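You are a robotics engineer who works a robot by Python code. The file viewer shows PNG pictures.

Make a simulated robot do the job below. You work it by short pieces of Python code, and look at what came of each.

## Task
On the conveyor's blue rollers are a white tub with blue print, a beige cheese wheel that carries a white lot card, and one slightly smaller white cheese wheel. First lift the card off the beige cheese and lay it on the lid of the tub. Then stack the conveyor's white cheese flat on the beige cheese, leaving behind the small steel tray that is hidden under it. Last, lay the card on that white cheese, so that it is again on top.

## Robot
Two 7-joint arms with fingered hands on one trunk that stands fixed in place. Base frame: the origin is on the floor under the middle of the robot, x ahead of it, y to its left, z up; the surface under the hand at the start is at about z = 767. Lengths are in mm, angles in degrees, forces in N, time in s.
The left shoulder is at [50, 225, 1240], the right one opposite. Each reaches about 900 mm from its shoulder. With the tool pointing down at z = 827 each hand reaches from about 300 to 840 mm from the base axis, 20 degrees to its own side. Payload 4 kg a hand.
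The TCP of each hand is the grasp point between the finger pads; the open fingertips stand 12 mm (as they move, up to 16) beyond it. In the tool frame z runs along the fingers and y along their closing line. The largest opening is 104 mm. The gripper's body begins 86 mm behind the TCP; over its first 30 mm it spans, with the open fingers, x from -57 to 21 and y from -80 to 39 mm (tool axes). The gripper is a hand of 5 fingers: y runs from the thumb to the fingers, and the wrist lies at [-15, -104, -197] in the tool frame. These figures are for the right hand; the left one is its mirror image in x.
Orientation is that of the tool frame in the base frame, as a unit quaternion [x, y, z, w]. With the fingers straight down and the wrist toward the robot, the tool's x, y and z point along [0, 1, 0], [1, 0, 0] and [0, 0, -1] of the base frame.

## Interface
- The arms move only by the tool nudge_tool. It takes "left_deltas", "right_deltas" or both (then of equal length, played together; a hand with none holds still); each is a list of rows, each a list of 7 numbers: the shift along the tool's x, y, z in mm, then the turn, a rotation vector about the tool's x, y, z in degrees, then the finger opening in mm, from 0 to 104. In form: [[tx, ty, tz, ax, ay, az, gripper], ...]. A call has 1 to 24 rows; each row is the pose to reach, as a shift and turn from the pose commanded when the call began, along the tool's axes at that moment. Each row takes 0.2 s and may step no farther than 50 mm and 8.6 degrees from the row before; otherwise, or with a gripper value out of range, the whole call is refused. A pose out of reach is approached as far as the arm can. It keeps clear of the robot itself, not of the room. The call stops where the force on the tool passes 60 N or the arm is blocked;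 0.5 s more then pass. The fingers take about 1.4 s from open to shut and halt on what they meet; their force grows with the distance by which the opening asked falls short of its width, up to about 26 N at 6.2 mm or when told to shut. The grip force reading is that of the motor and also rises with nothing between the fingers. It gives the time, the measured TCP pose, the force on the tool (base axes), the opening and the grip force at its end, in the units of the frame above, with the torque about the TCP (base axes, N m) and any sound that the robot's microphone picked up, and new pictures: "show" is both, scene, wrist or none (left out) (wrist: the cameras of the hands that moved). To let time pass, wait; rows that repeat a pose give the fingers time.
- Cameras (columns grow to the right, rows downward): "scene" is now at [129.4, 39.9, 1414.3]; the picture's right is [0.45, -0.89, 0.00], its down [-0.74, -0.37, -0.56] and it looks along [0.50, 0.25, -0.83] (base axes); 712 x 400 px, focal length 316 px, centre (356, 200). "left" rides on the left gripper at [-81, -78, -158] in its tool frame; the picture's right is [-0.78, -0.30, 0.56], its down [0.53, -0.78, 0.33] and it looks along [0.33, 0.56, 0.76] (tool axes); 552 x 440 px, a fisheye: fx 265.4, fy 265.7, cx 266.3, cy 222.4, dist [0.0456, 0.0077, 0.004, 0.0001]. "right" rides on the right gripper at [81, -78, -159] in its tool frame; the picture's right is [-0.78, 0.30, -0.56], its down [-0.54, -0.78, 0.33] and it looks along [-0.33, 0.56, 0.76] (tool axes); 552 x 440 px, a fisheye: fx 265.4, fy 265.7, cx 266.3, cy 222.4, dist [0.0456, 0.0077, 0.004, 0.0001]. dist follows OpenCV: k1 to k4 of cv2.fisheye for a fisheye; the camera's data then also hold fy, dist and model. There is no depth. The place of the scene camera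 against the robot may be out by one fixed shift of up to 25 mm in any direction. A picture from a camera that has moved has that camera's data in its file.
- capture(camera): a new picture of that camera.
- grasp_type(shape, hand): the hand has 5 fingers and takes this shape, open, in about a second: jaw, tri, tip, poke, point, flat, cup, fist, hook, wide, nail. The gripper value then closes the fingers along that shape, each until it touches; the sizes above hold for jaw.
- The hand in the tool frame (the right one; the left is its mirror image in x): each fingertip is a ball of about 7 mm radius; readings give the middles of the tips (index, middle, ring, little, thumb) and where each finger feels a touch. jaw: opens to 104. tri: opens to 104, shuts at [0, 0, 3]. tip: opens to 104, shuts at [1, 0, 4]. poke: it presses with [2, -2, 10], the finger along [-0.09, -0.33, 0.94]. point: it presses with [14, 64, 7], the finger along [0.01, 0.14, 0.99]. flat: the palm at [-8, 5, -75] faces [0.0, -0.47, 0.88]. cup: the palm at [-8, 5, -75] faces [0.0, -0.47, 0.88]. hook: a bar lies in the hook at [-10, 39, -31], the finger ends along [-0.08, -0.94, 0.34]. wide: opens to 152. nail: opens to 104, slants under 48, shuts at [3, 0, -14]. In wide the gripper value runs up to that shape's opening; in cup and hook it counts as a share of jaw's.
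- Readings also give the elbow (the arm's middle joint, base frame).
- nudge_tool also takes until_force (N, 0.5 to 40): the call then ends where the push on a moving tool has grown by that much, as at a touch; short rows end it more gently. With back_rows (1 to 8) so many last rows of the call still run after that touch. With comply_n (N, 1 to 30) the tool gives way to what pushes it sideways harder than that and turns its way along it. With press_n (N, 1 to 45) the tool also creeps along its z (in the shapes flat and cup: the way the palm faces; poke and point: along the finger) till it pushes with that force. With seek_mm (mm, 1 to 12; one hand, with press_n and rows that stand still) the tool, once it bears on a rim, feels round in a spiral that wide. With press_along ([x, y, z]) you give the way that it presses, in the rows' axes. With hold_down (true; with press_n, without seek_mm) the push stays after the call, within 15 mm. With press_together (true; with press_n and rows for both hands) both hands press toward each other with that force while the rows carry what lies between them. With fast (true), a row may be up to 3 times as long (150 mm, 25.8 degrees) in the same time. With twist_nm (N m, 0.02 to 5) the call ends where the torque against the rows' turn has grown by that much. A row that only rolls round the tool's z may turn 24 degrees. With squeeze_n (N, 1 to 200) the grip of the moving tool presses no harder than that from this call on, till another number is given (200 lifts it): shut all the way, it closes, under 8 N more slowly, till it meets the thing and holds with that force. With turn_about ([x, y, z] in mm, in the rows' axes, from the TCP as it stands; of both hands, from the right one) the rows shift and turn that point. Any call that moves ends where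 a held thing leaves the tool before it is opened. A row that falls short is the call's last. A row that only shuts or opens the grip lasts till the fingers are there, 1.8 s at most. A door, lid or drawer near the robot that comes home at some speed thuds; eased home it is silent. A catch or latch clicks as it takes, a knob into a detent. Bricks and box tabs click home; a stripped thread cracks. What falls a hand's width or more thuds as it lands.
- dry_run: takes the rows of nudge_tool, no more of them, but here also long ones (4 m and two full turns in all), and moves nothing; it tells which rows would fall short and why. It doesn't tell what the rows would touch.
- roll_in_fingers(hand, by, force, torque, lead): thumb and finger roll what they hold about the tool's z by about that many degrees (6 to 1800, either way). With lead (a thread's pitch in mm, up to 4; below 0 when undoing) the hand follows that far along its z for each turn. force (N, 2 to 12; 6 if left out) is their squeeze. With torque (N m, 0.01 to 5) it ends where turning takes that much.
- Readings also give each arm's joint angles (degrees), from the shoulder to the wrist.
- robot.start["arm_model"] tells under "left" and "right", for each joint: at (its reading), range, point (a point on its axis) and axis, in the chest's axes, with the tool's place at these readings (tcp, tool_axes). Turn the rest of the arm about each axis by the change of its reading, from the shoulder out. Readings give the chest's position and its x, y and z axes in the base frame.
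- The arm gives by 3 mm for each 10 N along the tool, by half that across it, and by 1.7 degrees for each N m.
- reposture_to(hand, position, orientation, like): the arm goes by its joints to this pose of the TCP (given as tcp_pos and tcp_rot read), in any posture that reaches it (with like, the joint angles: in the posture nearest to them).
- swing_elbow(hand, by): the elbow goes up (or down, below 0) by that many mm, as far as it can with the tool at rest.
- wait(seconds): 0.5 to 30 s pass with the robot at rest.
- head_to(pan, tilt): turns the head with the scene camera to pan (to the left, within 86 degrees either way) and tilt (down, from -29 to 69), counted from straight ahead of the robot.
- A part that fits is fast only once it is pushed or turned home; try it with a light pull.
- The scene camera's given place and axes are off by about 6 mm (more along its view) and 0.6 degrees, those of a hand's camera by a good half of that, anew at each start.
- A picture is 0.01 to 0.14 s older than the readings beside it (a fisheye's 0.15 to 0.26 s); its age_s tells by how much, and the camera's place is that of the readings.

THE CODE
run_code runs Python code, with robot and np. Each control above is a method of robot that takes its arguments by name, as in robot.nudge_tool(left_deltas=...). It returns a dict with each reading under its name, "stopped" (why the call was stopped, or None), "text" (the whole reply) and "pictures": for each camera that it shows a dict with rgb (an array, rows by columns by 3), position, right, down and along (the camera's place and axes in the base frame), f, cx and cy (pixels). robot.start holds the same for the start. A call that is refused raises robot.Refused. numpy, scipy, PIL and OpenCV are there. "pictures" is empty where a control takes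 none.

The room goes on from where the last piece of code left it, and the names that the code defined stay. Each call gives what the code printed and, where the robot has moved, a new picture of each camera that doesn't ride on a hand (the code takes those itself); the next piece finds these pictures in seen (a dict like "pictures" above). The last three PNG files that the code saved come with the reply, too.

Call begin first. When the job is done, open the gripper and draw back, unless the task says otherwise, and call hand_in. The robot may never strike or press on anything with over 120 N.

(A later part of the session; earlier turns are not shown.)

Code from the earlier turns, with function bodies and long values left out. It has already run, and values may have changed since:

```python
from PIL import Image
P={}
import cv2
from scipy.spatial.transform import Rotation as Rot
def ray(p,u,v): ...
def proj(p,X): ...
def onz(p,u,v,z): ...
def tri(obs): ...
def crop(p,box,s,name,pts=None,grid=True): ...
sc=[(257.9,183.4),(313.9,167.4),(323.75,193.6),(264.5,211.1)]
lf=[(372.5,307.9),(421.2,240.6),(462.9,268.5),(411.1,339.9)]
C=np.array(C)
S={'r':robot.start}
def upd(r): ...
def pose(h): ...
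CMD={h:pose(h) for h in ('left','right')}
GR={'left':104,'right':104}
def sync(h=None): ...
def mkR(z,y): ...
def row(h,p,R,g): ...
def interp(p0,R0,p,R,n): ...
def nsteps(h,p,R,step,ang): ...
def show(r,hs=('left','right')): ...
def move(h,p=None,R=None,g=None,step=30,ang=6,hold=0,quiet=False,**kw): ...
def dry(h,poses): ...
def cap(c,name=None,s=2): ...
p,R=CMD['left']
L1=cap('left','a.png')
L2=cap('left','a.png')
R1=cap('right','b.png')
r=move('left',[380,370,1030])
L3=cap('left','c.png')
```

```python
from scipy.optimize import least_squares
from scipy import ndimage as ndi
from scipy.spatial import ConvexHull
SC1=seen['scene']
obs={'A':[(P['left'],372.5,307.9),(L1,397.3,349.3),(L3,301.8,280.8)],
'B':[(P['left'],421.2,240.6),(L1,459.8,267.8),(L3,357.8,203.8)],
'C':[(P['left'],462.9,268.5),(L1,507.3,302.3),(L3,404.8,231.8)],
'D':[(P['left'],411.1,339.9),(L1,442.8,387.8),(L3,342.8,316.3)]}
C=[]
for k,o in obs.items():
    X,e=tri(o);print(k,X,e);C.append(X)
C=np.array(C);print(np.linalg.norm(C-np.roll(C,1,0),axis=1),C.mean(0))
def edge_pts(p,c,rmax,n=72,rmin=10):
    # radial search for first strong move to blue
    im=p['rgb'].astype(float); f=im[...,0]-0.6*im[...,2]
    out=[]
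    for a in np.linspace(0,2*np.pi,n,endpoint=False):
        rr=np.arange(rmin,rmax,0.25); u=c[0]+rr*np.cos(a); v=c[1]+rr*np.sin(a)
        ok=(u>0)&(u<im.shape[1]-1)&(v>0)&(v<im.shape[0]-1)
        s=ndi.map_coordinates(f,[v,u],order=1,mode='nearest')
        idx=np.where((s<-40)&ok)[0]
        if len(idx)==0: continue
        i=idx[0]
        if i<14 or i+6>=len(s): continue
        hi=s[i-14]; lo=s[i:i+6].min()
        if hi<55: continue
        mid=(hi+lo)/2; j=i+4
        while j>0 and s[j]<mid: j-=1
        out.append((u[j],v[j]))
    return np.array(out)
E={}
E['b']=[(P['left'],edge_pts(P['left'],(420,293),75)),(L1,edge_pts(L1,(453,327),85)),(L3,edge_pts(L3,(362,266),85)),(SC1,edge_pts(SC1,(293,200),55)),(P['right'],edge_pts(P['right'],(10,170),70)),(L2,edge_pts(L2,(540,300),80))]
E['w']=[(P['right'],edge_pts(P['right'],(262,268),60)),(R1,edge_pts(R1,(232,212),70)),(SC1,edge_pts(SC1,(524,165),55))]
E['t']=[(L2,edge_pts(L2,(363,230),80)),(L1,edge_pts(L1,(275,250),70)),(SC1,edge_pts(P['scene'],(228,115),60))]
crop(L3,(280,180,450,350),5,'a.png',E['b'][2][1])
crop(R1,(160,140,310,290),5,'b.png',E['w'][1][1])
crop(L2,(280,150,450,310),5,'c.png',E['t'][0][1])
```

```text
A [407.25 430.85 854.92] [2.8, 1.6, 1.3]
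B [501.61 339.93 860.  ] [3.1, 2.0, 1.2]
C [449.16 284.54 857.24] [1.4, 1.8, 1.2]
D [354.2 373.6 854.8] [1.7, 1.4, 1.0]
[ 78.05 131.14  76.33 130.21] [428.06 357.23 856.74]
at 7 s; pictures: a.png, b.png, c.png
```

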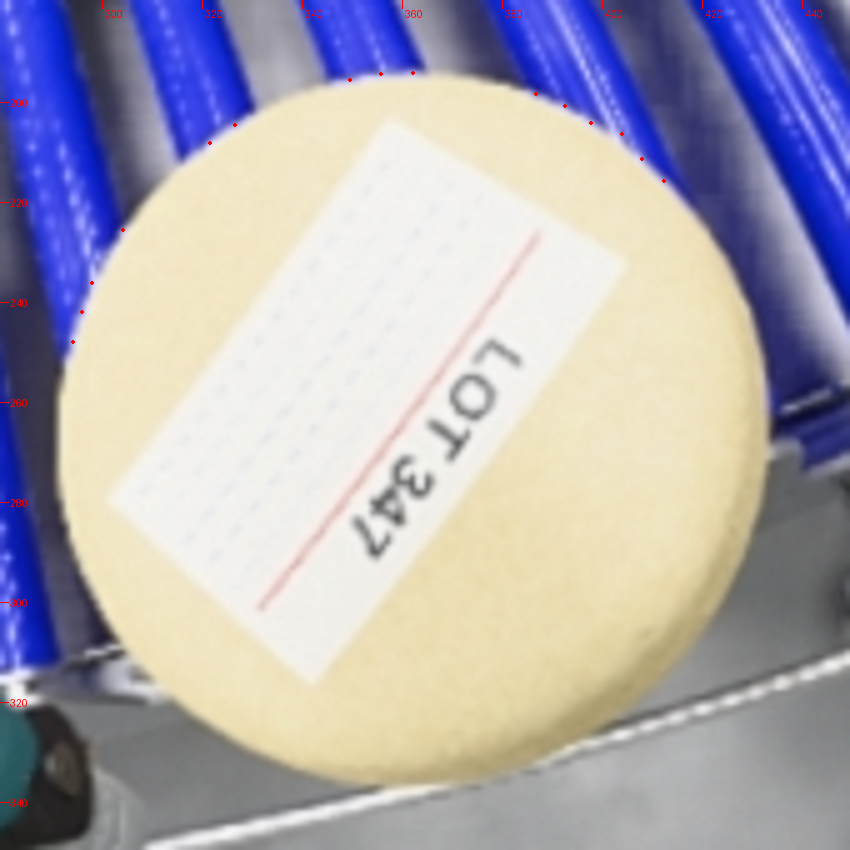

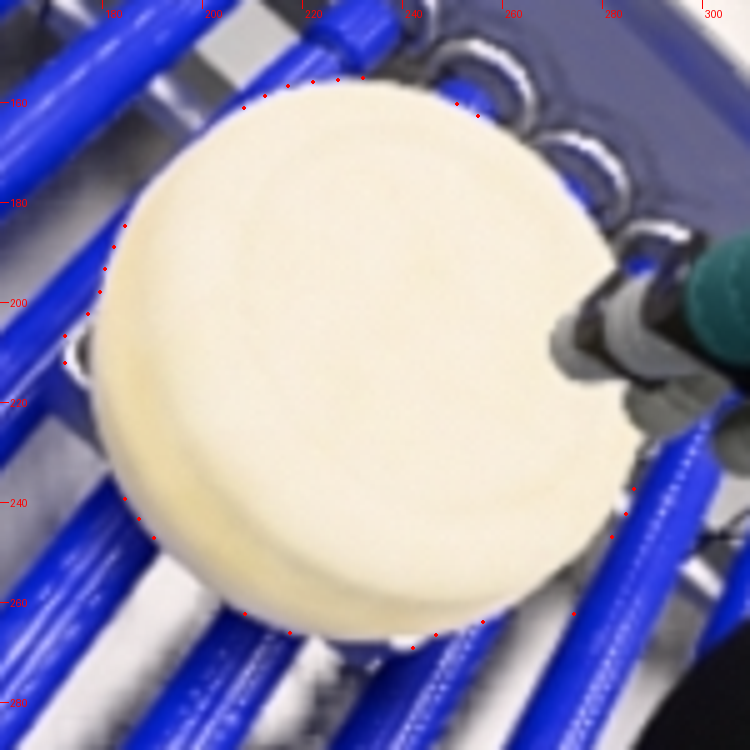

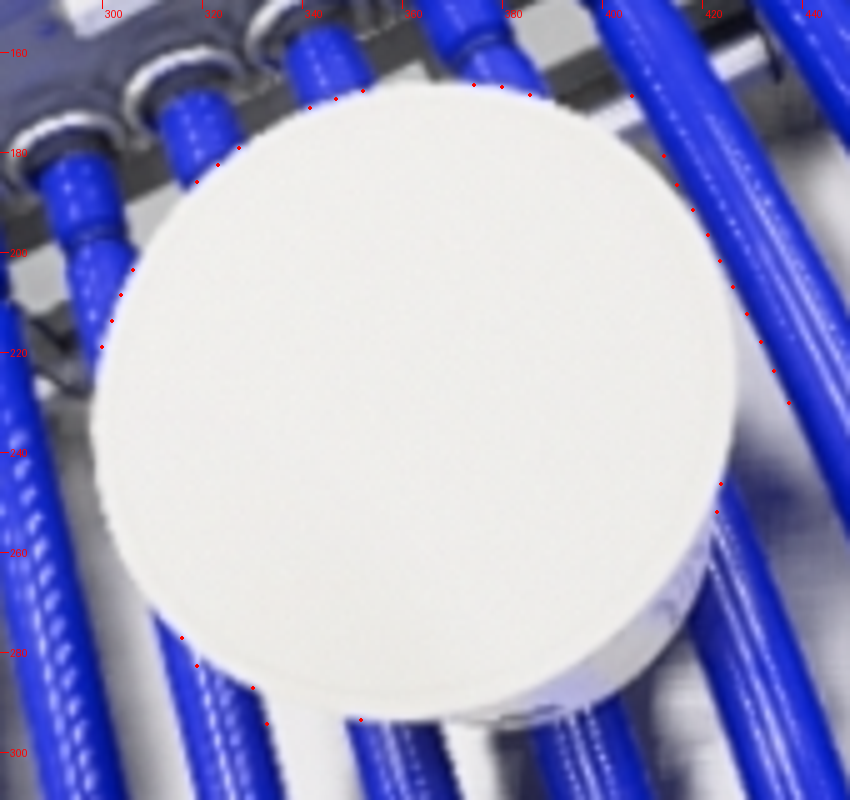

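```python
def seg_pts(p,seed,thr,excl=None,rmax=90):
    im=p['rgb'].astype(float); f=ndi.gaussian_filter(im[...,0]+im[...,1]-2*im[...,2],0.6)
    m=(f>thr)&(im[...,0]>120)
    yy,xx=np.mgrid[:m.shape[0],:m.shape[1]]; m&=np.hypot(xx-seed[0],yy-seed[1])<rmax
    m=ndi.binary_fill_holes(ndi.binary_opening(m,iterations=2))
    lab,n=ndi.label(m); m=lab==lab[seed[1],seed[0]]
    cs,_=cv2.findContours(m.astype(np.uint8),cv2.RETR_EXTERNAL,cv2.CHAIN_APPROX_NONE)
    c=max(cs,key=len)[:,0,:].astype(float)[::5]
    d=c-c.mean(0); c=c+0.5*d/np.linalg.norm(d,axis=1)[:,None]
    return c
def sdf_cheese(X,q):
    x,y,R,z0,z1,f=q
    a=np.hypot(X[...,0]-x,X[...,1]-y)-(R-f); b=np.abs(X[...,2]-(z0+z1)/2)-((z1-z0)/2-f)
    return np.hypot(np.maximum(a,0),np.maximum(b,0))+np.minimum(np.maximum(a,b),0)-f
def fit_cheese(views,q0,fix={},w=None):
    rays=[ray(p,u,v) for p,pts in views for u,v in pts]
    O=np.array([r[0] for r in rays]);D=np.array([r[1] for r in rays])
    t0=((np.array([q0[0],q0[1],(q0[3]+q0[4])/2])-O)*D).sum(1)
    X=O[:,None]+D[:,None]*(t0[:,None]+np.arange(-140,140,1.5))[...,None]
    def res(q):
        r=sdf_cheese(X,q).min(1)
        return np.r_[r,[(q[k]-v)*5 for k,v in fix.items()]]
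    s=least_squares(res,q0,loss='soft_l1',f_scale=1.5)
    return s.x,np.median(np.abs(s.fun))
vb=[(P['left'],seg_pts(P['left'],(420,293),35)),(L1,seg_pts(L1,(453,327),35)),(L3,seg_pts(L3,(362,266),35))]
sb=np.array([(104,430),(125,335),(200,228),(330,148),(480,119),(620,137),(750,222),(810,350),(824,460),(790,590),(700,700),(580,770),(450,792),(320,770),(200,690),(125,570)])/8-.5+np.array([235,145])
print(fit_cheese(vb,[415,345,100,767,857,20],{3:767,4:857}))
print(fit_cheese(vb+[(SC1,sb)],[415,345,100,767,857,20],{4:857}))
vw=[(P['right'],np.array([(137,430),(155,330),(220,225),(320,145),(480,100),(600,125),(720,205),(775,305),(150,540),(200,655),(290,735),(400,775)])/7-.5+np.array([200,210])),
    (R1,np.array([(90,370),(105,270),(150,175),(240,108),(350,78),(450,95),(540,155),(605,245),(630,480),(590,545),(510,605),(370,640),(260,620),(165,550),(110,470)])/5-.5+np.array([160,140])),
    (SC1,np.array([(113,400),(135,295),(200,195),(300,120),(420,98),(650,160),(750,225),(815,310),(836,410),(810,510),(750,600),(650,672),(510,711),(380,700),(260,640),(160,545)])/8-.5+np.array([465,115]))]
print(fit_cheese(vw,[680,-80,90,797,870,20]))
lid=[(L2,np.array([(90,425),(110,325),(180,200),(270,125),(430,82),(560,105),(660,170),(725,280),(737,385),(710,510),(640,625),(540,690),(400,721),(270,692),(160,615),(110,520)])/5-.5+np.array([280,150])),
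 (P['left'],np.array([(330,100),(430,82),(520,105),(600,180),(636,280),(625,410),(570,550),(480,660),(340,715),(100,450)])/7-.5+np.array([200,175])),
 (P['scene'],np.array([(105,345),(125,280),(160,235),(290,145),(400,112),(480,104),(570,115),(650,160),(700,225),(690,310),(600,400),(480,460),(350,480),(230,470),(140,420)])/8-.5+np.array([170,60]))]
def fit_circle(views,q0):
    def res(q):
        return np.array([np.linalg.norm(onz(p,u,v,q[2])[:2]-q[:2])-q[3] for p,pts in views for u,v in pts])
    s=least_squares(res,q0,loss='soft_l1');return s.x,np.median(np.abs(s.fun))
print(fit_circle(lid,[530,560,940,80]),fit_circle(lid[:2],[530,560,940,80]))
```

```text
(array([427.29, 357.2 , 100.11, 766.96, 857.03,  30.51]), np.float64(1.0323545954474085))
(array([427.49, 357.1 , 100.15, 766.28, 857.08,  30.67]), np.float64(1.1657375524332778))
(array([736.74, -83.69,  92.75, 820.69, 883.12, -15.48]), np.float64(1.3697815757621594))
(array([560.97, 633.2 , 918.91,  90.28]), np.float64(1.4205110717256844)) (array([557.99, 631.9 , 924.28,  89.62]), np.float64(0.7924931667491251))
at 7 s; pictures: none, as the robot has not moved
```

```python
print(fit_cheese(vw,[720,-80,90,797,870,20],{5:22}))
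print(fit_cheese(vw[:2],[720,-80,90,797,870,20],{5:22}))
r=move('right',[720,-260,1060])
R2=cap('right','a.png')
r=move('right',[520,-230,930])
R3=cap('right','b.png')
```

```text
(array([725.73, -81.53,  91.03, 821.77, 907.02,  22.01]), np.float64(1.1723905635479976))
(array([725.59, -80.18,  90.28, 821.07, 909.33,  22.01]), np.float64(0.6059711759394535))
t 8.8 stopped: None
right pos [718.8, -259.8, 1060.0] y [ 0.92  0.38 -0.  ] z [-0.  0. -1.] F [-0.4, 0.0, -0.1] M [0.0, 0.01, -0.01] open 103.7 gf 0.2 q [70.5, 35.3, -48.7, 68.0, 63.1, -72.9, -0.4] elb [331.5, -416.5, 1152.8]
t 11.1 stopped: None
right pos [519.3, -231.8, 931.1] y [0.92 0.38 0.  ] z [ 0. -0. -1.] F [-0.5, 0.5, -0.4] M [0.01, 0.01, 0.0] open 103.5 gf 0.1 q [41.0, 57.7, -49.7, 115.3, 50.3, -63.2, 27.9] elb [191.0, -509.7, 1094.4]
at 11 s; pictures: scene, a.png, b.png
```

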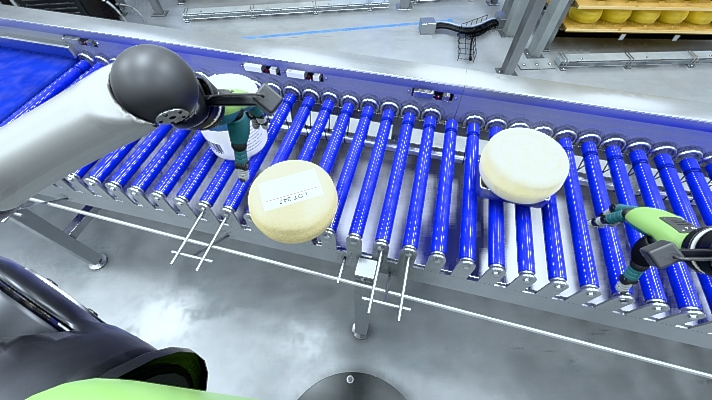

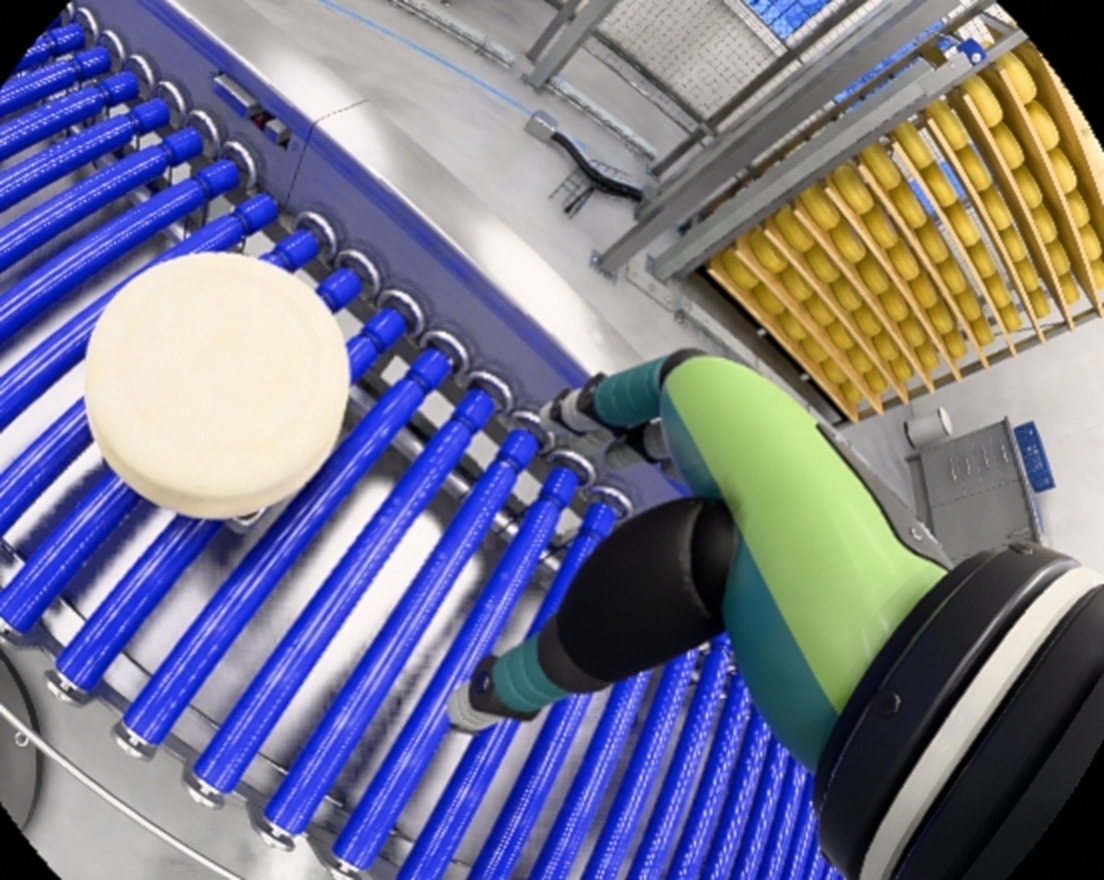

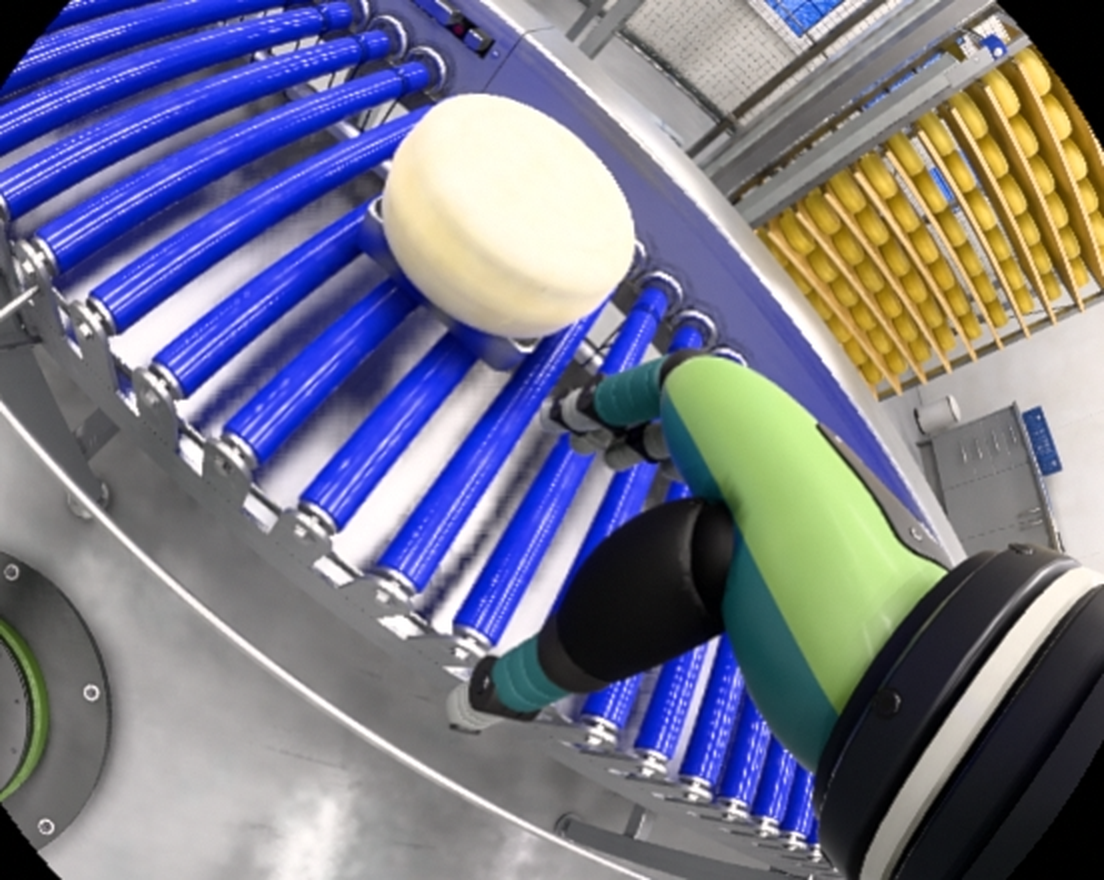

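```python
e2=np.array([(85,378),(95,325),(130,280),(175,256),(215,252),(270,263),(320,297),(345,345),(349,390),(338,445),(300,492),(260,512),(215,519),(165,508),(120,477),(93,430)])/2-.5
e3=np.array([(383,205),(392,160),(420,118),(450,98),(480,94),(530,106),(580,140),(615,180),(634,230),(628,272),(595,310),(560,330),(520,338),(470,326),(425,295),(395,255)])/2-.5
vw2=vw[:2]+[(R2,e2),(R3,e3)]
qw,e=fit_cheese(vw2,[725,-80,90,820,905,22]);print(qw,e)
def cheese_pts(q,n=60):
    x,y,R,z0,z1,f=q; a=np.linspace(0,2*np.pi,n,endpoint=False); out=[]
    for rr,z in [(R-f,z1),(R,z1-f),(R,z0+f)]:
        out+=list(np.stack([x+rr*np.cos(a),y+rr*np.sin(a),0*a+z],1))
    return np.array(out)
crop(R3,(170,35,335,200),5,'a.png',proj(R3,cheese_pts(qw)))
crop(R2,(30,115,190,275),5,'b.png',proj(R2,cheese_pts(qw)))
crop(L3,(470,0,552,110),8,'c.png')
# conveyor geometry
for uv in [(80,62),(207,207),(355,245),(467,263),(690,320),(712,160),(445,120),(85,62)]:
    print(uv,onz(SC1,*uv,760))
```

```text
[725.36 -79.54  91.24 818.07 910.13  27.88] 0.9620124080662116
(80, 62) [ 618.64 1393.2   760.  ]
(207, 207) [344.05 560.78 760.  ]
(355, 245) [416.16 186.89 760.  ]
(467, 263) [488.33 -54.02 760.  ]
(690, 320) [ 569.31 -484.1   760.  ]
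(712, 160) [1087.91 -573.54  760.  ]
(445, 120) [913.11 131.8  760.  ]
(85, 62) [ 626.7  1377.21  760.  ]
at 11 s; pictures: a.png, b.png, c.png
```

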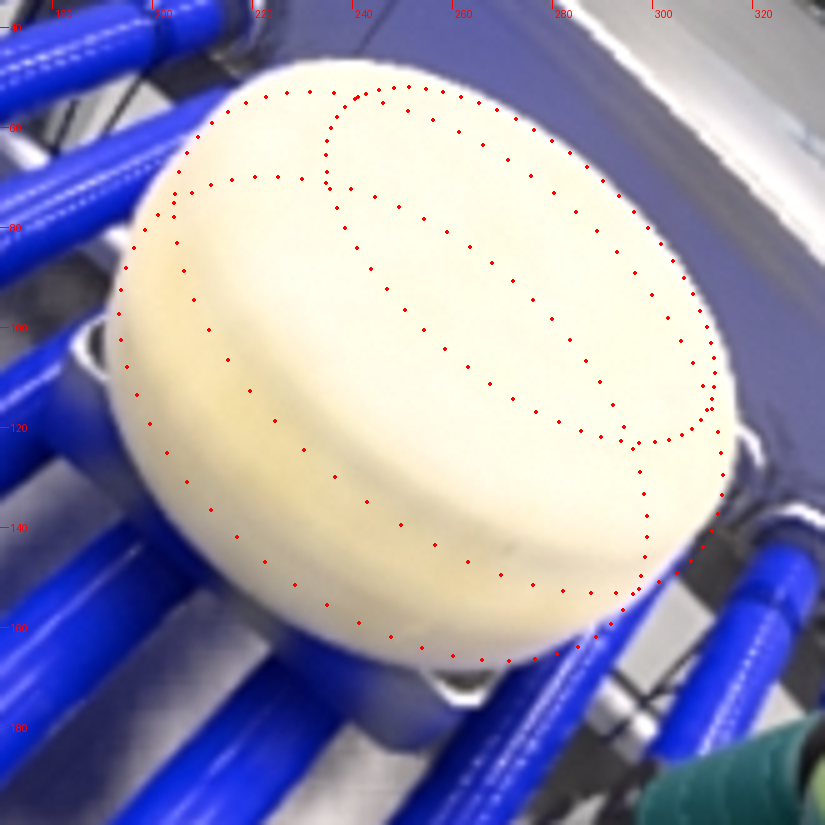

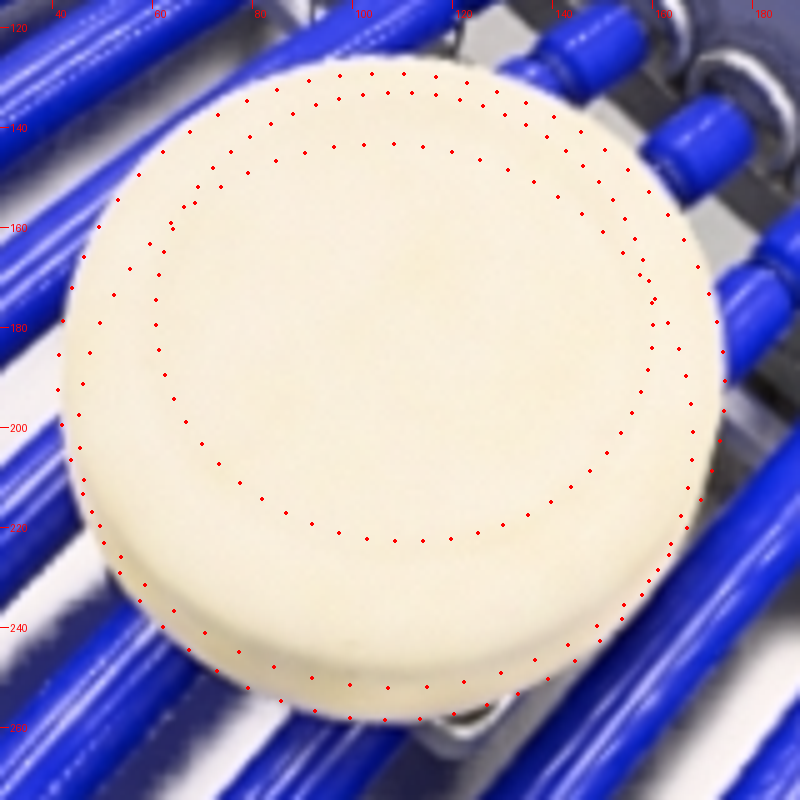

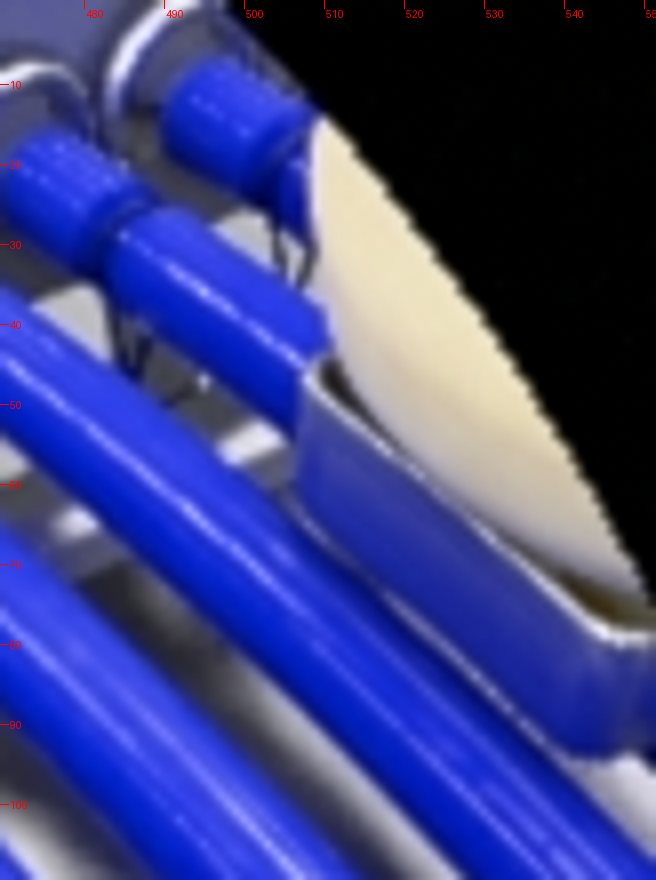

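```python
AM=robot.start['arm_model']; CH=np.array([0,0,1240.])
def fk(h,q):
    m=AM[h]; R=np.eye(3); t=np.zeros(3); pts=[]
    for i in range(7):
        a=np.array(m['axis'][i]);a=a/np.linalg.norm(a);p=np.array(m['point'][i])
        pts.append(R@p+t+CH)
        Ri=Rot.from_rotvec(a*np.radians(q[i]-m['at'][i])).as_matrix()
        t=R@(p-Ri@p)+t; R=R@Ri
    return R@np.array(m['tcp'])+t+CH, Rot.from_matrix(R@np.array(m['tool_axes']).T), np.array(pts)
def ik(h,p,R,q0,reg=0.02):
    rg=np.array(AM[h]['range']); q0=np.clip(q0,rg[:,0]+3,rg[:,1]-3)
    def res(q):
        a,b,_=fk(h,q); return np.r_[a-p,(R.inv()*b).as_rotvec()*300,reg*(q-q0)]
    s=least_squares(res,q0,bounds=(rg[:,0]+2,rg[:,1]-2),max_nfev=60)
    return s.x,np.linalg.norm(s.fun[:6])
def iks(h,p,R,n=12,seed=0):
    rs=np.random.RandomState(seed);rg=np.array(AM[h]['range']);out=[]
    for i in range(n):
        q0=np.array(S['r'][h+'_joint angles']) if i==0 else rs.uniform(rg[:,0],rg[:,1])*0.7
        q,e=ik(h,np.array(p,float),R,q0)
        if e<2: out.append((round(float(np.min(np.minimum(q-rg[:,0],rg[:,1]-q))),0),q.round(0),fk(h,q)[2][3].round(0)))
    return sorted(out,key=lambda x:-x[0])
print(fk('left',S['r']['left_joint angles'])[0],S['r']['left_tcp_pos'])
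def Rp(yaw,pitch=0):
    a=np.radians(yaw);b=np.radians(pitch)
    return mkR([np.cos(a)*np.cos(b),np.sin(a)*np.cos(b),-np.sin(b)],[0,0,-1])
for yaw,p in [(-44,[348,433,857]),(-20,[348,433,857]),(20,[460,597,924]),(45,[485,560,924]),(0,[455,632,924]),(-20,[333,392,943])]:
    print(yaw,p)
    for o in iks('left',p,Rp(yaw))[:4]: print('   ',o)
```

```text
[ 381.44  369.93 1028.58] [381.2, 370.3, 1028.8]
-44 [348, 433, 857]
    (30.0, array([-24.,  21.,  45., 102.,  83., -85., 102.]), array([-69., 362., 940.]))
    (28.0, array([-38.,  35.,  34., 102., -81.,  65., -78.]), array([-108.,  437., 1010.]))
    (24.0, array([-42.,  40.,  32., 102., -76.,  59., -80.]), array([-111.,  460., 1036.]))
    (20.0, array([ -46.,  105.,  -30.,  102., -127.,  -41.,    8.]), array([ 118.,  566., 1283.]))
-20 [348, 433, 857]
    (28.0, array([-26.,   5.,  48., 116.,  69., -74., 117.]), array([-88., 269., 921.]))
    (28.0, array([-18.,  98., -55., 116., -86., -34., -23.]), array([  72.,  574., 1269.]))
    (28.0, array([  1.,  97., -72., 116., -87., -31., -23.]), array([  56.,  575., 1263.]))
    (26.0, array([ -40.,   20.,   37.,  116., -102.,   53.,  -56.]), array([-146.,  357.,  981.]))
20 [460, 597, 924]
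    (35.0, array([ 30.,  96., -74., 109.,  -9., -30., -67.]), array([  47.,  575., 1256.]))
    (35.0, array([ -2.,  98., -45., 109., -14., -31., -58.]), array([  65.,  574., 1273.]))
    (35.0, array([ -7.,  99., -41., 109., -15., -31., -56.]), array([  70.,  573., 1278.]))
    (35.0, array([ -9.,  99., -39., 109., -15., -32., -55.]), array([  72.,  573., 1279.]))
45 [485, 560, 924]
    (32.0, array([  8.,  74., -35., 112.,   8., -69., -83.]), array([  81.,  559., 1137.]))
    (32.0, array([ 20.,  77., -50., 112.,   9., -68., -78.]), array([  94.,  563., 1159.]))
    (32.0, array([ 10.,  75., -37., 112.,   8., -69., -82.]), array([  83.,  560., 1141.]))
    (32.0, array([  -6.,   28.,   13.,  112.,   -5.,  -70., -136.]), array([ 40., 396., 934.]))
0 [455, 632, 924]
    (48.0, array([ -18.,   37.,   41.,   94., -111.,   56.,  -35.]), array([-21., 446., 978.]))
    (47.0, array([  11.,  100.,  -62.,   94., -102.,  -15.,   17.]), array([  51.,  573., 1283.]))
    (44.0, array([-12., 103., -45.,  94., -94., -21.,  14.]), array([  77.,  569., 1301.]))
    (42.0, array([-19., 105., -41.,  94., -91., -23.,  14.]), array([  90.,  566., 1309.]))
-20 [333, 392, 943]
    (11.0, array([-27.,   2.,  52., 133.,  67., -82., 130.]), array([-98., 255., 924.]))
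    (11.0, array([ -55.,   29.,   40.,  133., -104.,   44.,  -36.]), array([-186.,  406., 1054.]))
    (11.0, array([  41.,  110., -102.,  133.,  106.,   20.,  141.]), array([ -18.,  561., 1312.]))
    (11.0, array([ -1., 111., -69., 133., 104.,  35., 149.]), array([  60.,  559., 1347.]))
at 11 s; pictures: none, as the robot has not moved
```

```python
r=move('left',[410,375,1000],quiet=True)
r=upd(robot.grasp_type(shape='poke',hand='left'))
print(r['left_fingertips'],r['left_opening'])
GR['left']=104
p,R=CMD['left']
tipoff=np.array([-2,-2,10.])
u=np.array([-0.72,0.69,0]);u/=np.linalg.norm(u)
cc=np.array([428,357,857.])
tgt=cc-8*u+[0,0,30]
r=move('left',tgt-R.apply(tipoff),step=20)
print(r['left_fingertips'],r['left_opening'])
L4=cap('left','a.png')
```

```text
[[-3.0, 5.6, 5.0], [9.0, -3.2, -44.7], [25.0, -7.2, -49.8], [38.9, -8.6, -55.7], [-10.9, 1.0, -39.1]] 0.2
t 15.1 stopped: None
left pos [436.7, 353.4, 898.3] y [0.92 0.38 0.  ] z [ 0.  0. -1.] F [-0.2, 0.0, 0.3] M [-0.02, 0.01, 0.0] open 0.2 gf 0.0 q [0.5, 59.1, -14.6, 127.9, 24.8, -80.9, 62.1] elb [71.3, 522.6, 1054.5]
[[-2.5, 0.3, 2.7], [8.9, -4.5, -46.8], [25.5, -7.0, -54.9], [37.1, -8.6, -62.0], [-5.3, -3.2, -41.1]] 0.2
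at 15 s; pictures: scene, a.png
```

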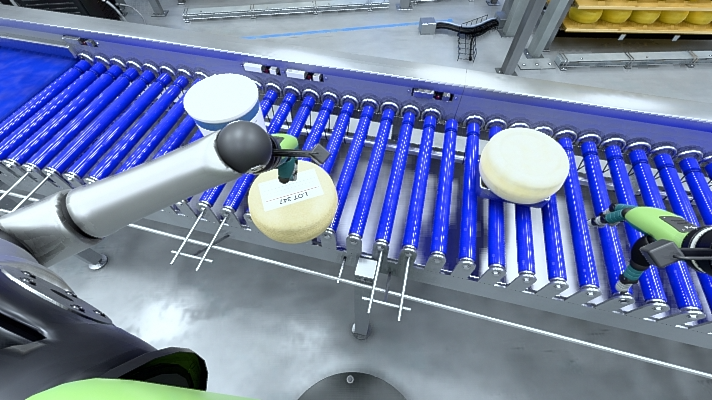

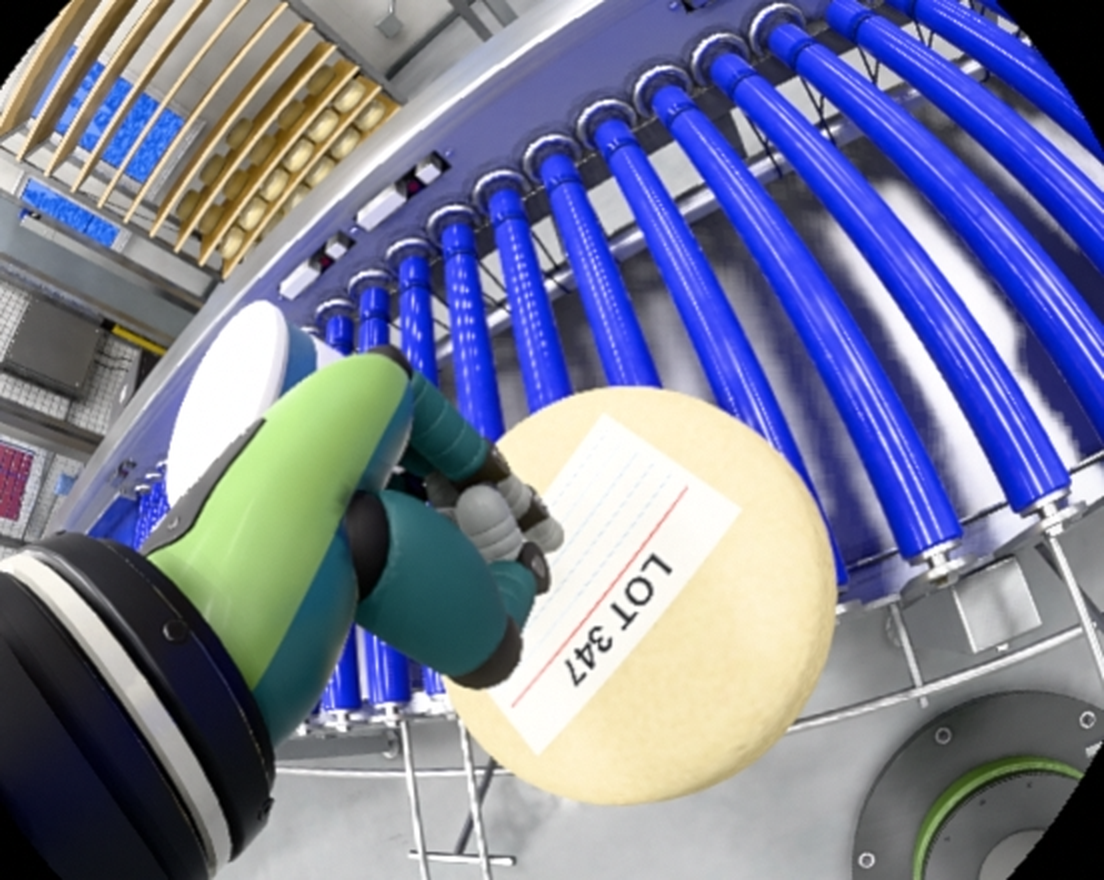

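```python
for uv in [(302,207),(370,255),(269,377)]: print(onz(L4,*uv,857))
p,R=CMD['left']
r=move('left',p+[0,0,-16],step=8,quiet=True)
p,R=CMD['left']
r=move('left',p+[0,0,-28],step=1.5,until_force=2)
r=upd(robot.wait(seconds=0.5));print(r['text'])
```

```text
[502.72 345.23 857.  ]
[447.94 287.91 857.  ]
[352.   378.23 857.  ]
!! stopped in row 3 (left hand): the force on the tool changed by as much as was asked; the commanded pose now lies on the row's line, as far along as the tool got err 27.624919064464166
t 17.0 stopped: stopped in row 3 (left hand): the force on the tool changed by as much as was asked; the commanded pose now lies on the row's line, as far along as the tool got
left pos [437.4, 353.3, 880.5] y [0.92 0.38 0.  ] z [ 0.  0. -1.] F [1.3, -0.2, 1.0] M [-0.01, 0.02, 0.03] open 0.2 gf 0.0 q [-1.0, 58.2, -15.5, 126.4, 22.6, -78.6, 62.3] elb [66.2, 520.9, 1050.3]
left_touch [[-5.0, 4.0, 11.4], None, None, None, None]
t: 17.6
left_tcp_pos: [437.4, 353.3, 880.6]
left_tcp_rot: [0.556, 0.831, 0.0, 0.0]
left_wrist_force: [0.0, 0.0, 0.5]
left_mean force: [-0.18, -0.15, 0.68]
left_moment: [0.02, 0.01, -0.02]
left_opening: 0.2
left_grasp_force: 0.0
left_shape: poke
left_fingertips: [[-2.5, 0.3, 2.7], [8.9, -4.5, -46.8], [25.5, -7.0, -54.9], [37.1, -8.6, -62.0], [-5.3, -3.2, -41.1]]
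left_touch: [[-5.0, 4.3, 11.2], -, -, -, -]
left_joint angles: [-1.0, 58.2, -15.5, 126.4, 22.6, -78.6, 62.3]
left_elbow: [66.2, 520.9, 1050.3]
right_tcp_pos: [519.6, -231.5, 931.5]
right_tcp_rot: [0.557, 0.831, 0.0, 0.0]
right_wrist_force: [-0.1, 1.0, 0.9]
right_mean force: [-0.07, -0.22, -0.25]
right_moment: [0.01, -0.01, 0.0]
right_opening: 103.5
right_grasp_force: 0.2
right_shape: jaw
right_fingertips: [[5.1, 58.2, 2.6], [-10.2, 58.9, 4.3], [-28.0, 57.8, -0.2], [-43.3, 56.6, -18.0], [-0.2, -58.9, 2.0]]
right_joint angles: [41.1, 57.6, -49.7, 115.2, 50.5, -63.3, 27.7]
right_elbow: [194.5, -511.8, 1099.4]
chest position: [0.2, -0.2, 1239.4]
chest axes: [[1.0, 0.0, 0.0], [0.0, 1.0, 0.0], [0.0, 0.0, 1.0]]
head pan, tilt: [26.7, 55.7]
at 18 s; pictures: scene
```

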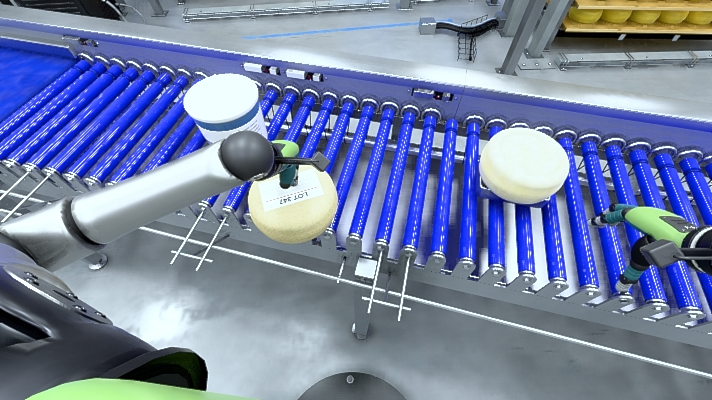

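```python
L5=cap('left')
for uv in [(302,207),(370,255),(269,377)]: print(onz(L4,*uv,869))
for uv in [(301.8,280.8),(357.8,203.8),(404.8,231.8),(342.8,316.3)]: print(onz(L3,*uv,869))
vb.append((L4,np.array([(500,438),(560,398),(630,386),(720,410),(790,465),(828,545),(835,630),(805,715),(740,778),(640,804),(550,793),(480,745),(448,685)])/2-.5))
qb,e=fit_cheese(vb,[427,357,100,775,869,20],{4:869});print(qb,e)
sync('left');p,R=CMD['left']
r=move('left',p+20*u,step=3,press_n=2.5,press_along=[0,0,1])
print(r['text'][:700])
L6=cap('left','a.png')
```

```text
[496.22 339.39 869.  ]
[444.74 285.51 869.  ]
[354.56 370.41 869.  ]
[403.12 423.21 869.  ]
[496.11 337.01 869.  ]
[445.6 282.7 869. ]
[353.5  367.95 869.  ]
[427.25 357.32  99.85 700.45 869.05  44.08] 0.922481994645306
t 19.4 stopped: None
left pos [422.3, 367.1, 880.7] y [0.92 0.38 0.  ] z [ 0. -0. -1.] F [0.8, 0.0, 2.8] M [0.01, -0.03, -0.01] open 0.2 gf 0.1 q [-7.0, 61.7, -11.4, 127.8, 23.7, -75.4, 63.8] elb [47.0, 532.9, 1069.8]
left_touch [[-5.5, 3.3, 10.8], None, None, None, None]
t: 19.4
left_tcp_pos: [422.3, 367.1, 880.7]
left_tcp_rot: [0.556, 0.831, 0.0, 0.001]
left_wrist_force: [0.8, 0.0, 2.8]
left_moment: [0.01, -0.03, -0.01]
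left_opening: 0.2
left_grasp_force: 0.1
left_shape: poke
left_fingertips: [[-1.9, 0.5, 3.5], [8.9, -4.5, -46.8], [25.5, -7.0, -54.9], [37.1, -8.6, -62.0], [-5.3, -3.2, -41.1]]
left_touch: [[-5.5, 3.3, 10.8], -, -, -, -]
left_joint angles: [-7.0, 61.7, -11.4, 127.8, 23.7, -75.4, 63.8]
left_elbow: [47.0, 532.9, 1069.8]
right_tcp_pos: [519.6, -231.6, 931.4]
right_tcp_rot: [0.557, 0.831, 0.0, 0.0]
right_wrist_force: [0.6, 0.3, 0.5]
right_moment: [0.01, 0.02, -0.03]
right_opening: 103.5
right_grasp_force: 0.0
right_shape: jaw
right_fingertips: [[
at 19 s; pictures: scene, a.png
```

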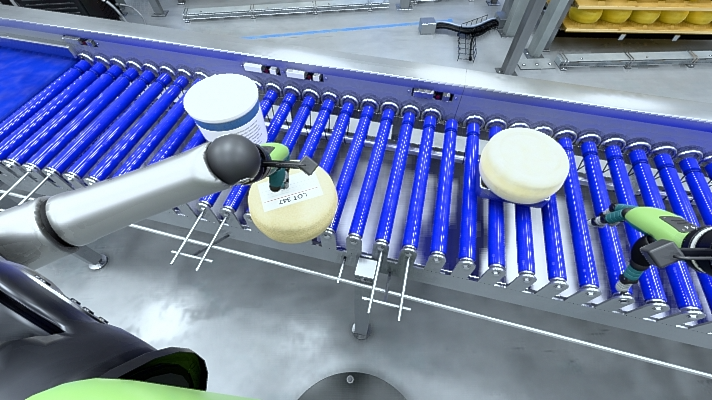

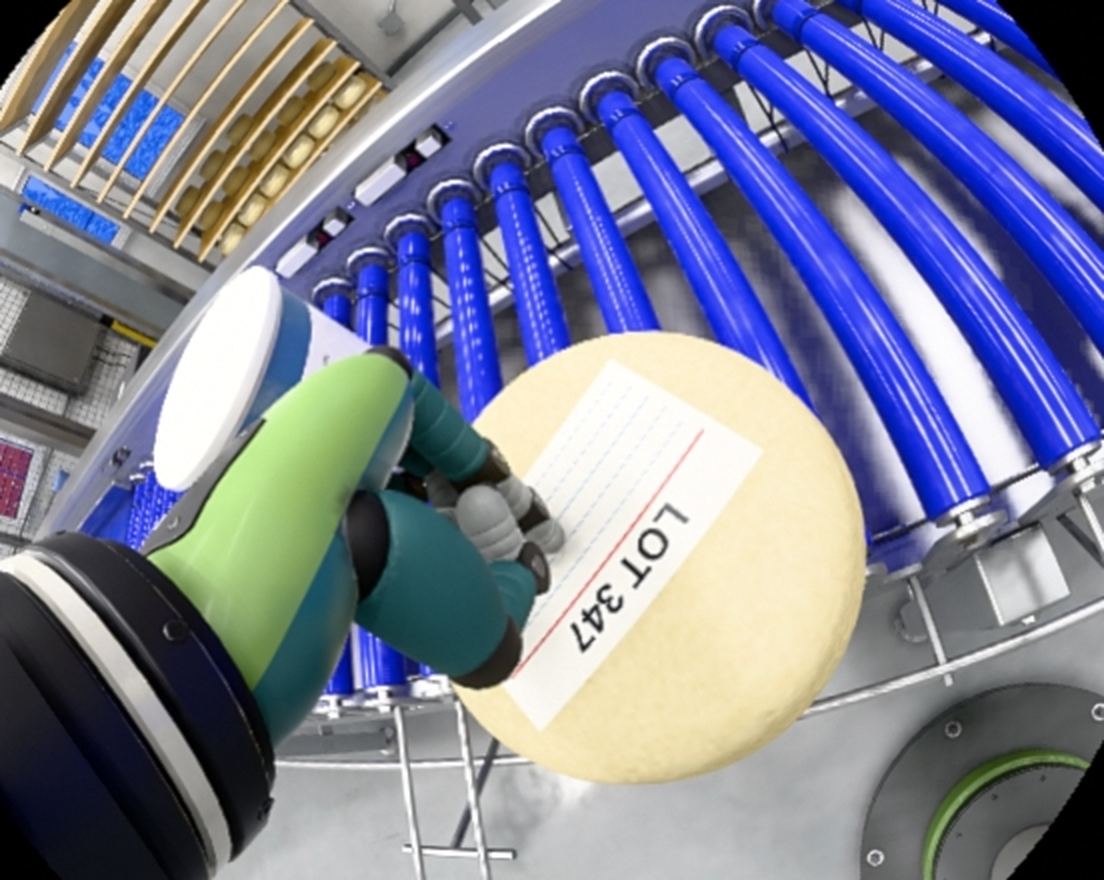

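```python
for uv in [(306,179.7),(381,225.7),(270.5,365.5)]: print(onz(L6,*uv,869))
crop(L5,(215,160,440,410),4,'a.png')
crop(L6,(215,160,440,410),4,'b.png')
```

```text
[495.77 341.28 869.  ]
[444.37 287.86 869.  ]
[353.77 372.51 869.  ]
at 19 s; pictures: a.png, b.png
```

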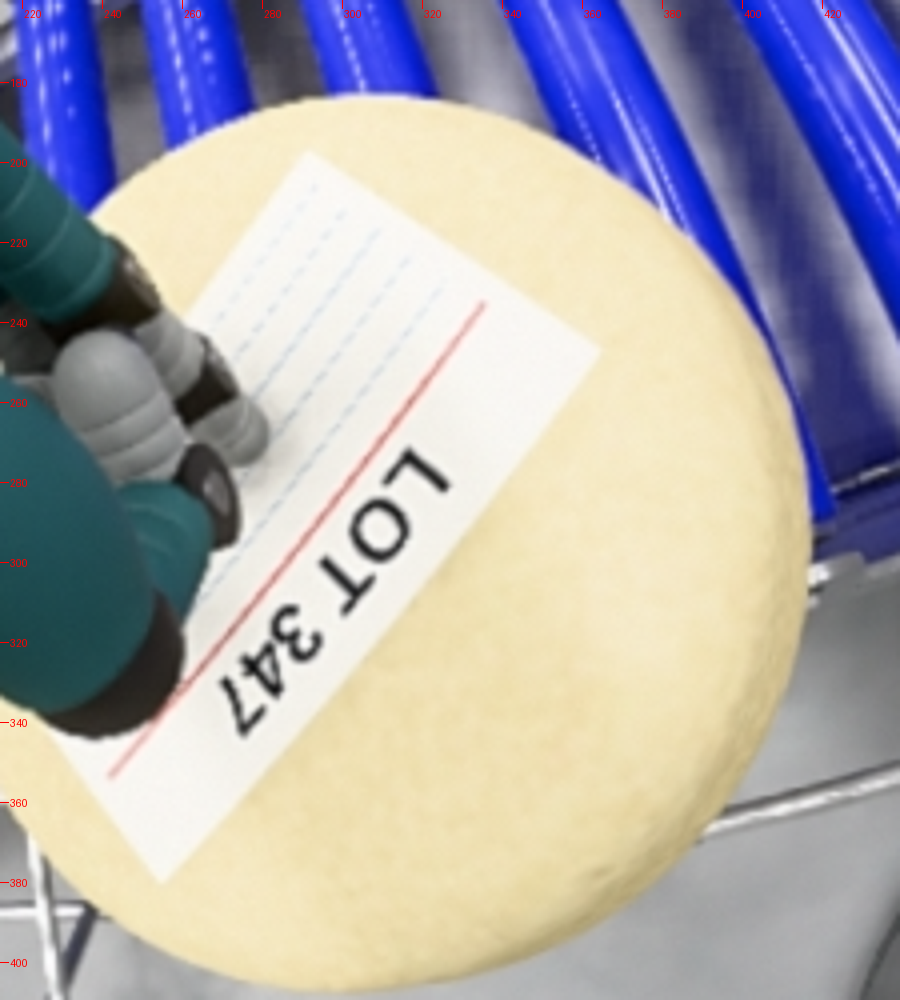

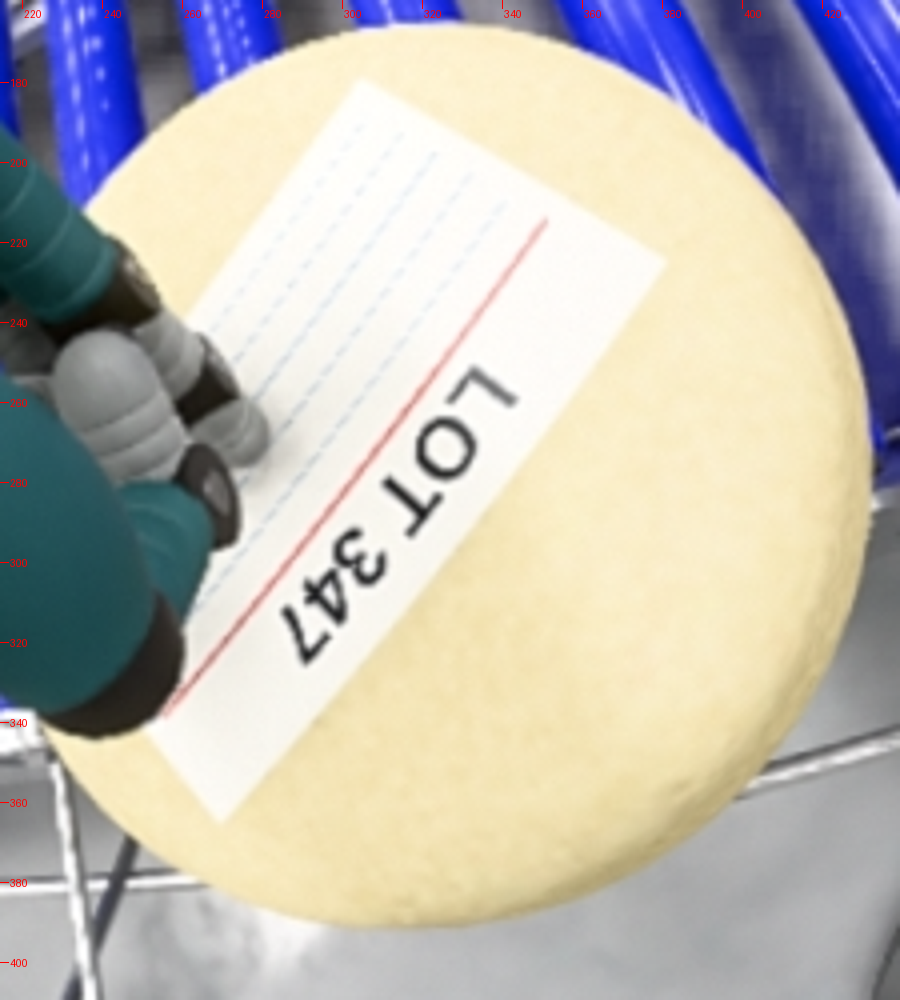

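```python
r=upd(robot.wait(seconds=1));print(r['left_mean force'],r['left_touch'])
sync('left');p,R=CMD['left']
r=move('left',p,hold=5,press_n=5,press_along=[0,0,1]);print(r.get('left_mean force'))
for i in range(3):
    sync('left');p,R=CMD['left']
    r=move('left',p-5*u,step=1.25,press_n=5,press_along=[0,0,1]);print(r['left_fingertips'][0])
r=upd(robot.wait(seconds=1));print(r['left_mean force'],r['left_touch'])
L7=cap('left')
crop(L7,(215,160,440,410),4,'a.png',proj(L7,[[495.8,341,869],[444.4,287.5,869],[353.8,372.3,869]]))
```

```text
[0.06, -0.02, 2.59] [[-5.4, 2.6, 10.2], None, None, None, None]
t 21.9 stopped: None
left pos [422.2, 366.6, 880.2] y [0.92 0.38 0.  ] z [ 0. -0. -1.] F [-1.4, -0.8, 5.7] M [-0.01, -0.01, 0.01] open 0.2 gf 0.1 q [-7.1, 61.6, -11.5, 127.9, 23.5, -75.4, 63.8] elb [47.0, 532.9, 1069.8]
left_touch [[-4.5, 4.0, 10.9], None, None, None, None]
[-0.51, 0.48, 4.46]
t 23.1 stopped: None
left pos [424.2, 362.8, 879.8] y [0.92 0.38 0.  ] z [ 0. -0. -1.] F [-0.9, 0.7, 4.8] M [0.0, 0.03, 0.03] open 0.2 gf 0.0 q [-5.7, 60.8, -12.3, 127.6, 23.4, -76.1, 63.4] elb [53.4, 528.9, 1063.1]
left_touch [[-4.9, 5.1, 11.6], None, None, None, None]
[-2.0, 2.0, 2.8]
t 24.6 stopped: None
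left pos [429.1, 360.9, 879.7] y [0.92 0.38 0.  ] z [ 0. -0. -1.] F [0.2, 0.5, 3.0] M [-0.02, -0.05, 0.01] open 0.2 gf 0.1 q [-4.0, 59.8, -13.5, 127.1, 23.0, -77.0, 62.9] elb [60.2, 526.4, 1059.6]
left_touch [[-5.6, 2.9, 10.0], None, None, None, None]
[-2.0, -1.3, 2.8]
t 26.0 stopped: None
left pos [430.5, 356.5, 880.5] y [0.92 0.38 0.  ] z [ 0. -0. -1.] F [-1.6, 1.4, 6.5] M [-0.02, -0.02, -0.01] open 0.2 gf 0.0 q [-2.6, 58.8, -14.4, 126.7, 22.7, -77.7, 62.4] elb [59.6, 522.5, 1054.1]
left_touch [[-5.5, 3.6, 10.8], None, None, None, None]
[-1.8, -0.1, 2.9]
[-1.44, 0.57, 6.37] [[-5.8, 3.4, 11.5], None, None, None, None]
at 27 s; pictures: scene, a.png
```

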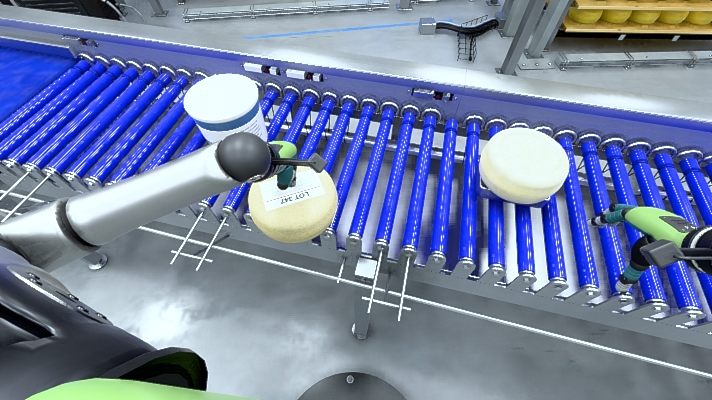

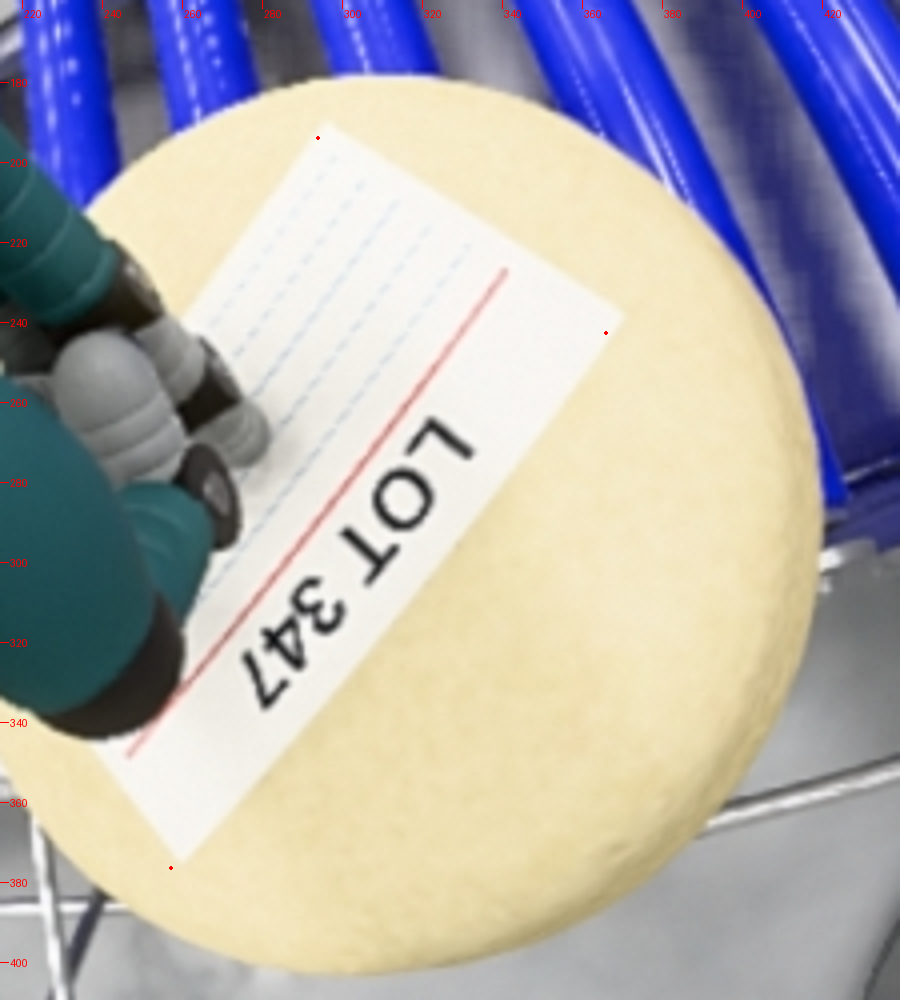

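```python
sync('left');p,R=CMD['left']
r=move('left',p+[0,0,8],step=4,quiet=True)
r=move('left',[400,375,950],quiet=True)
r=upd(robot.grasp_type(shape='flat',hand='left'))
r=upd(robot.wait(seconds=1))
print(r['left_fingertips'],r['left_opening'])
L8=cap('left','a.png')
```

```text
[[-11.1, 93.2, -19.5], [10.6, 106.8, -18.5], [32.0, 97.5, -23.6], [55.2, 75.2, -35.5], [-39.3, 57.6, -46.4]] 0.2
at 31 s; pictures: scene, a.png
```

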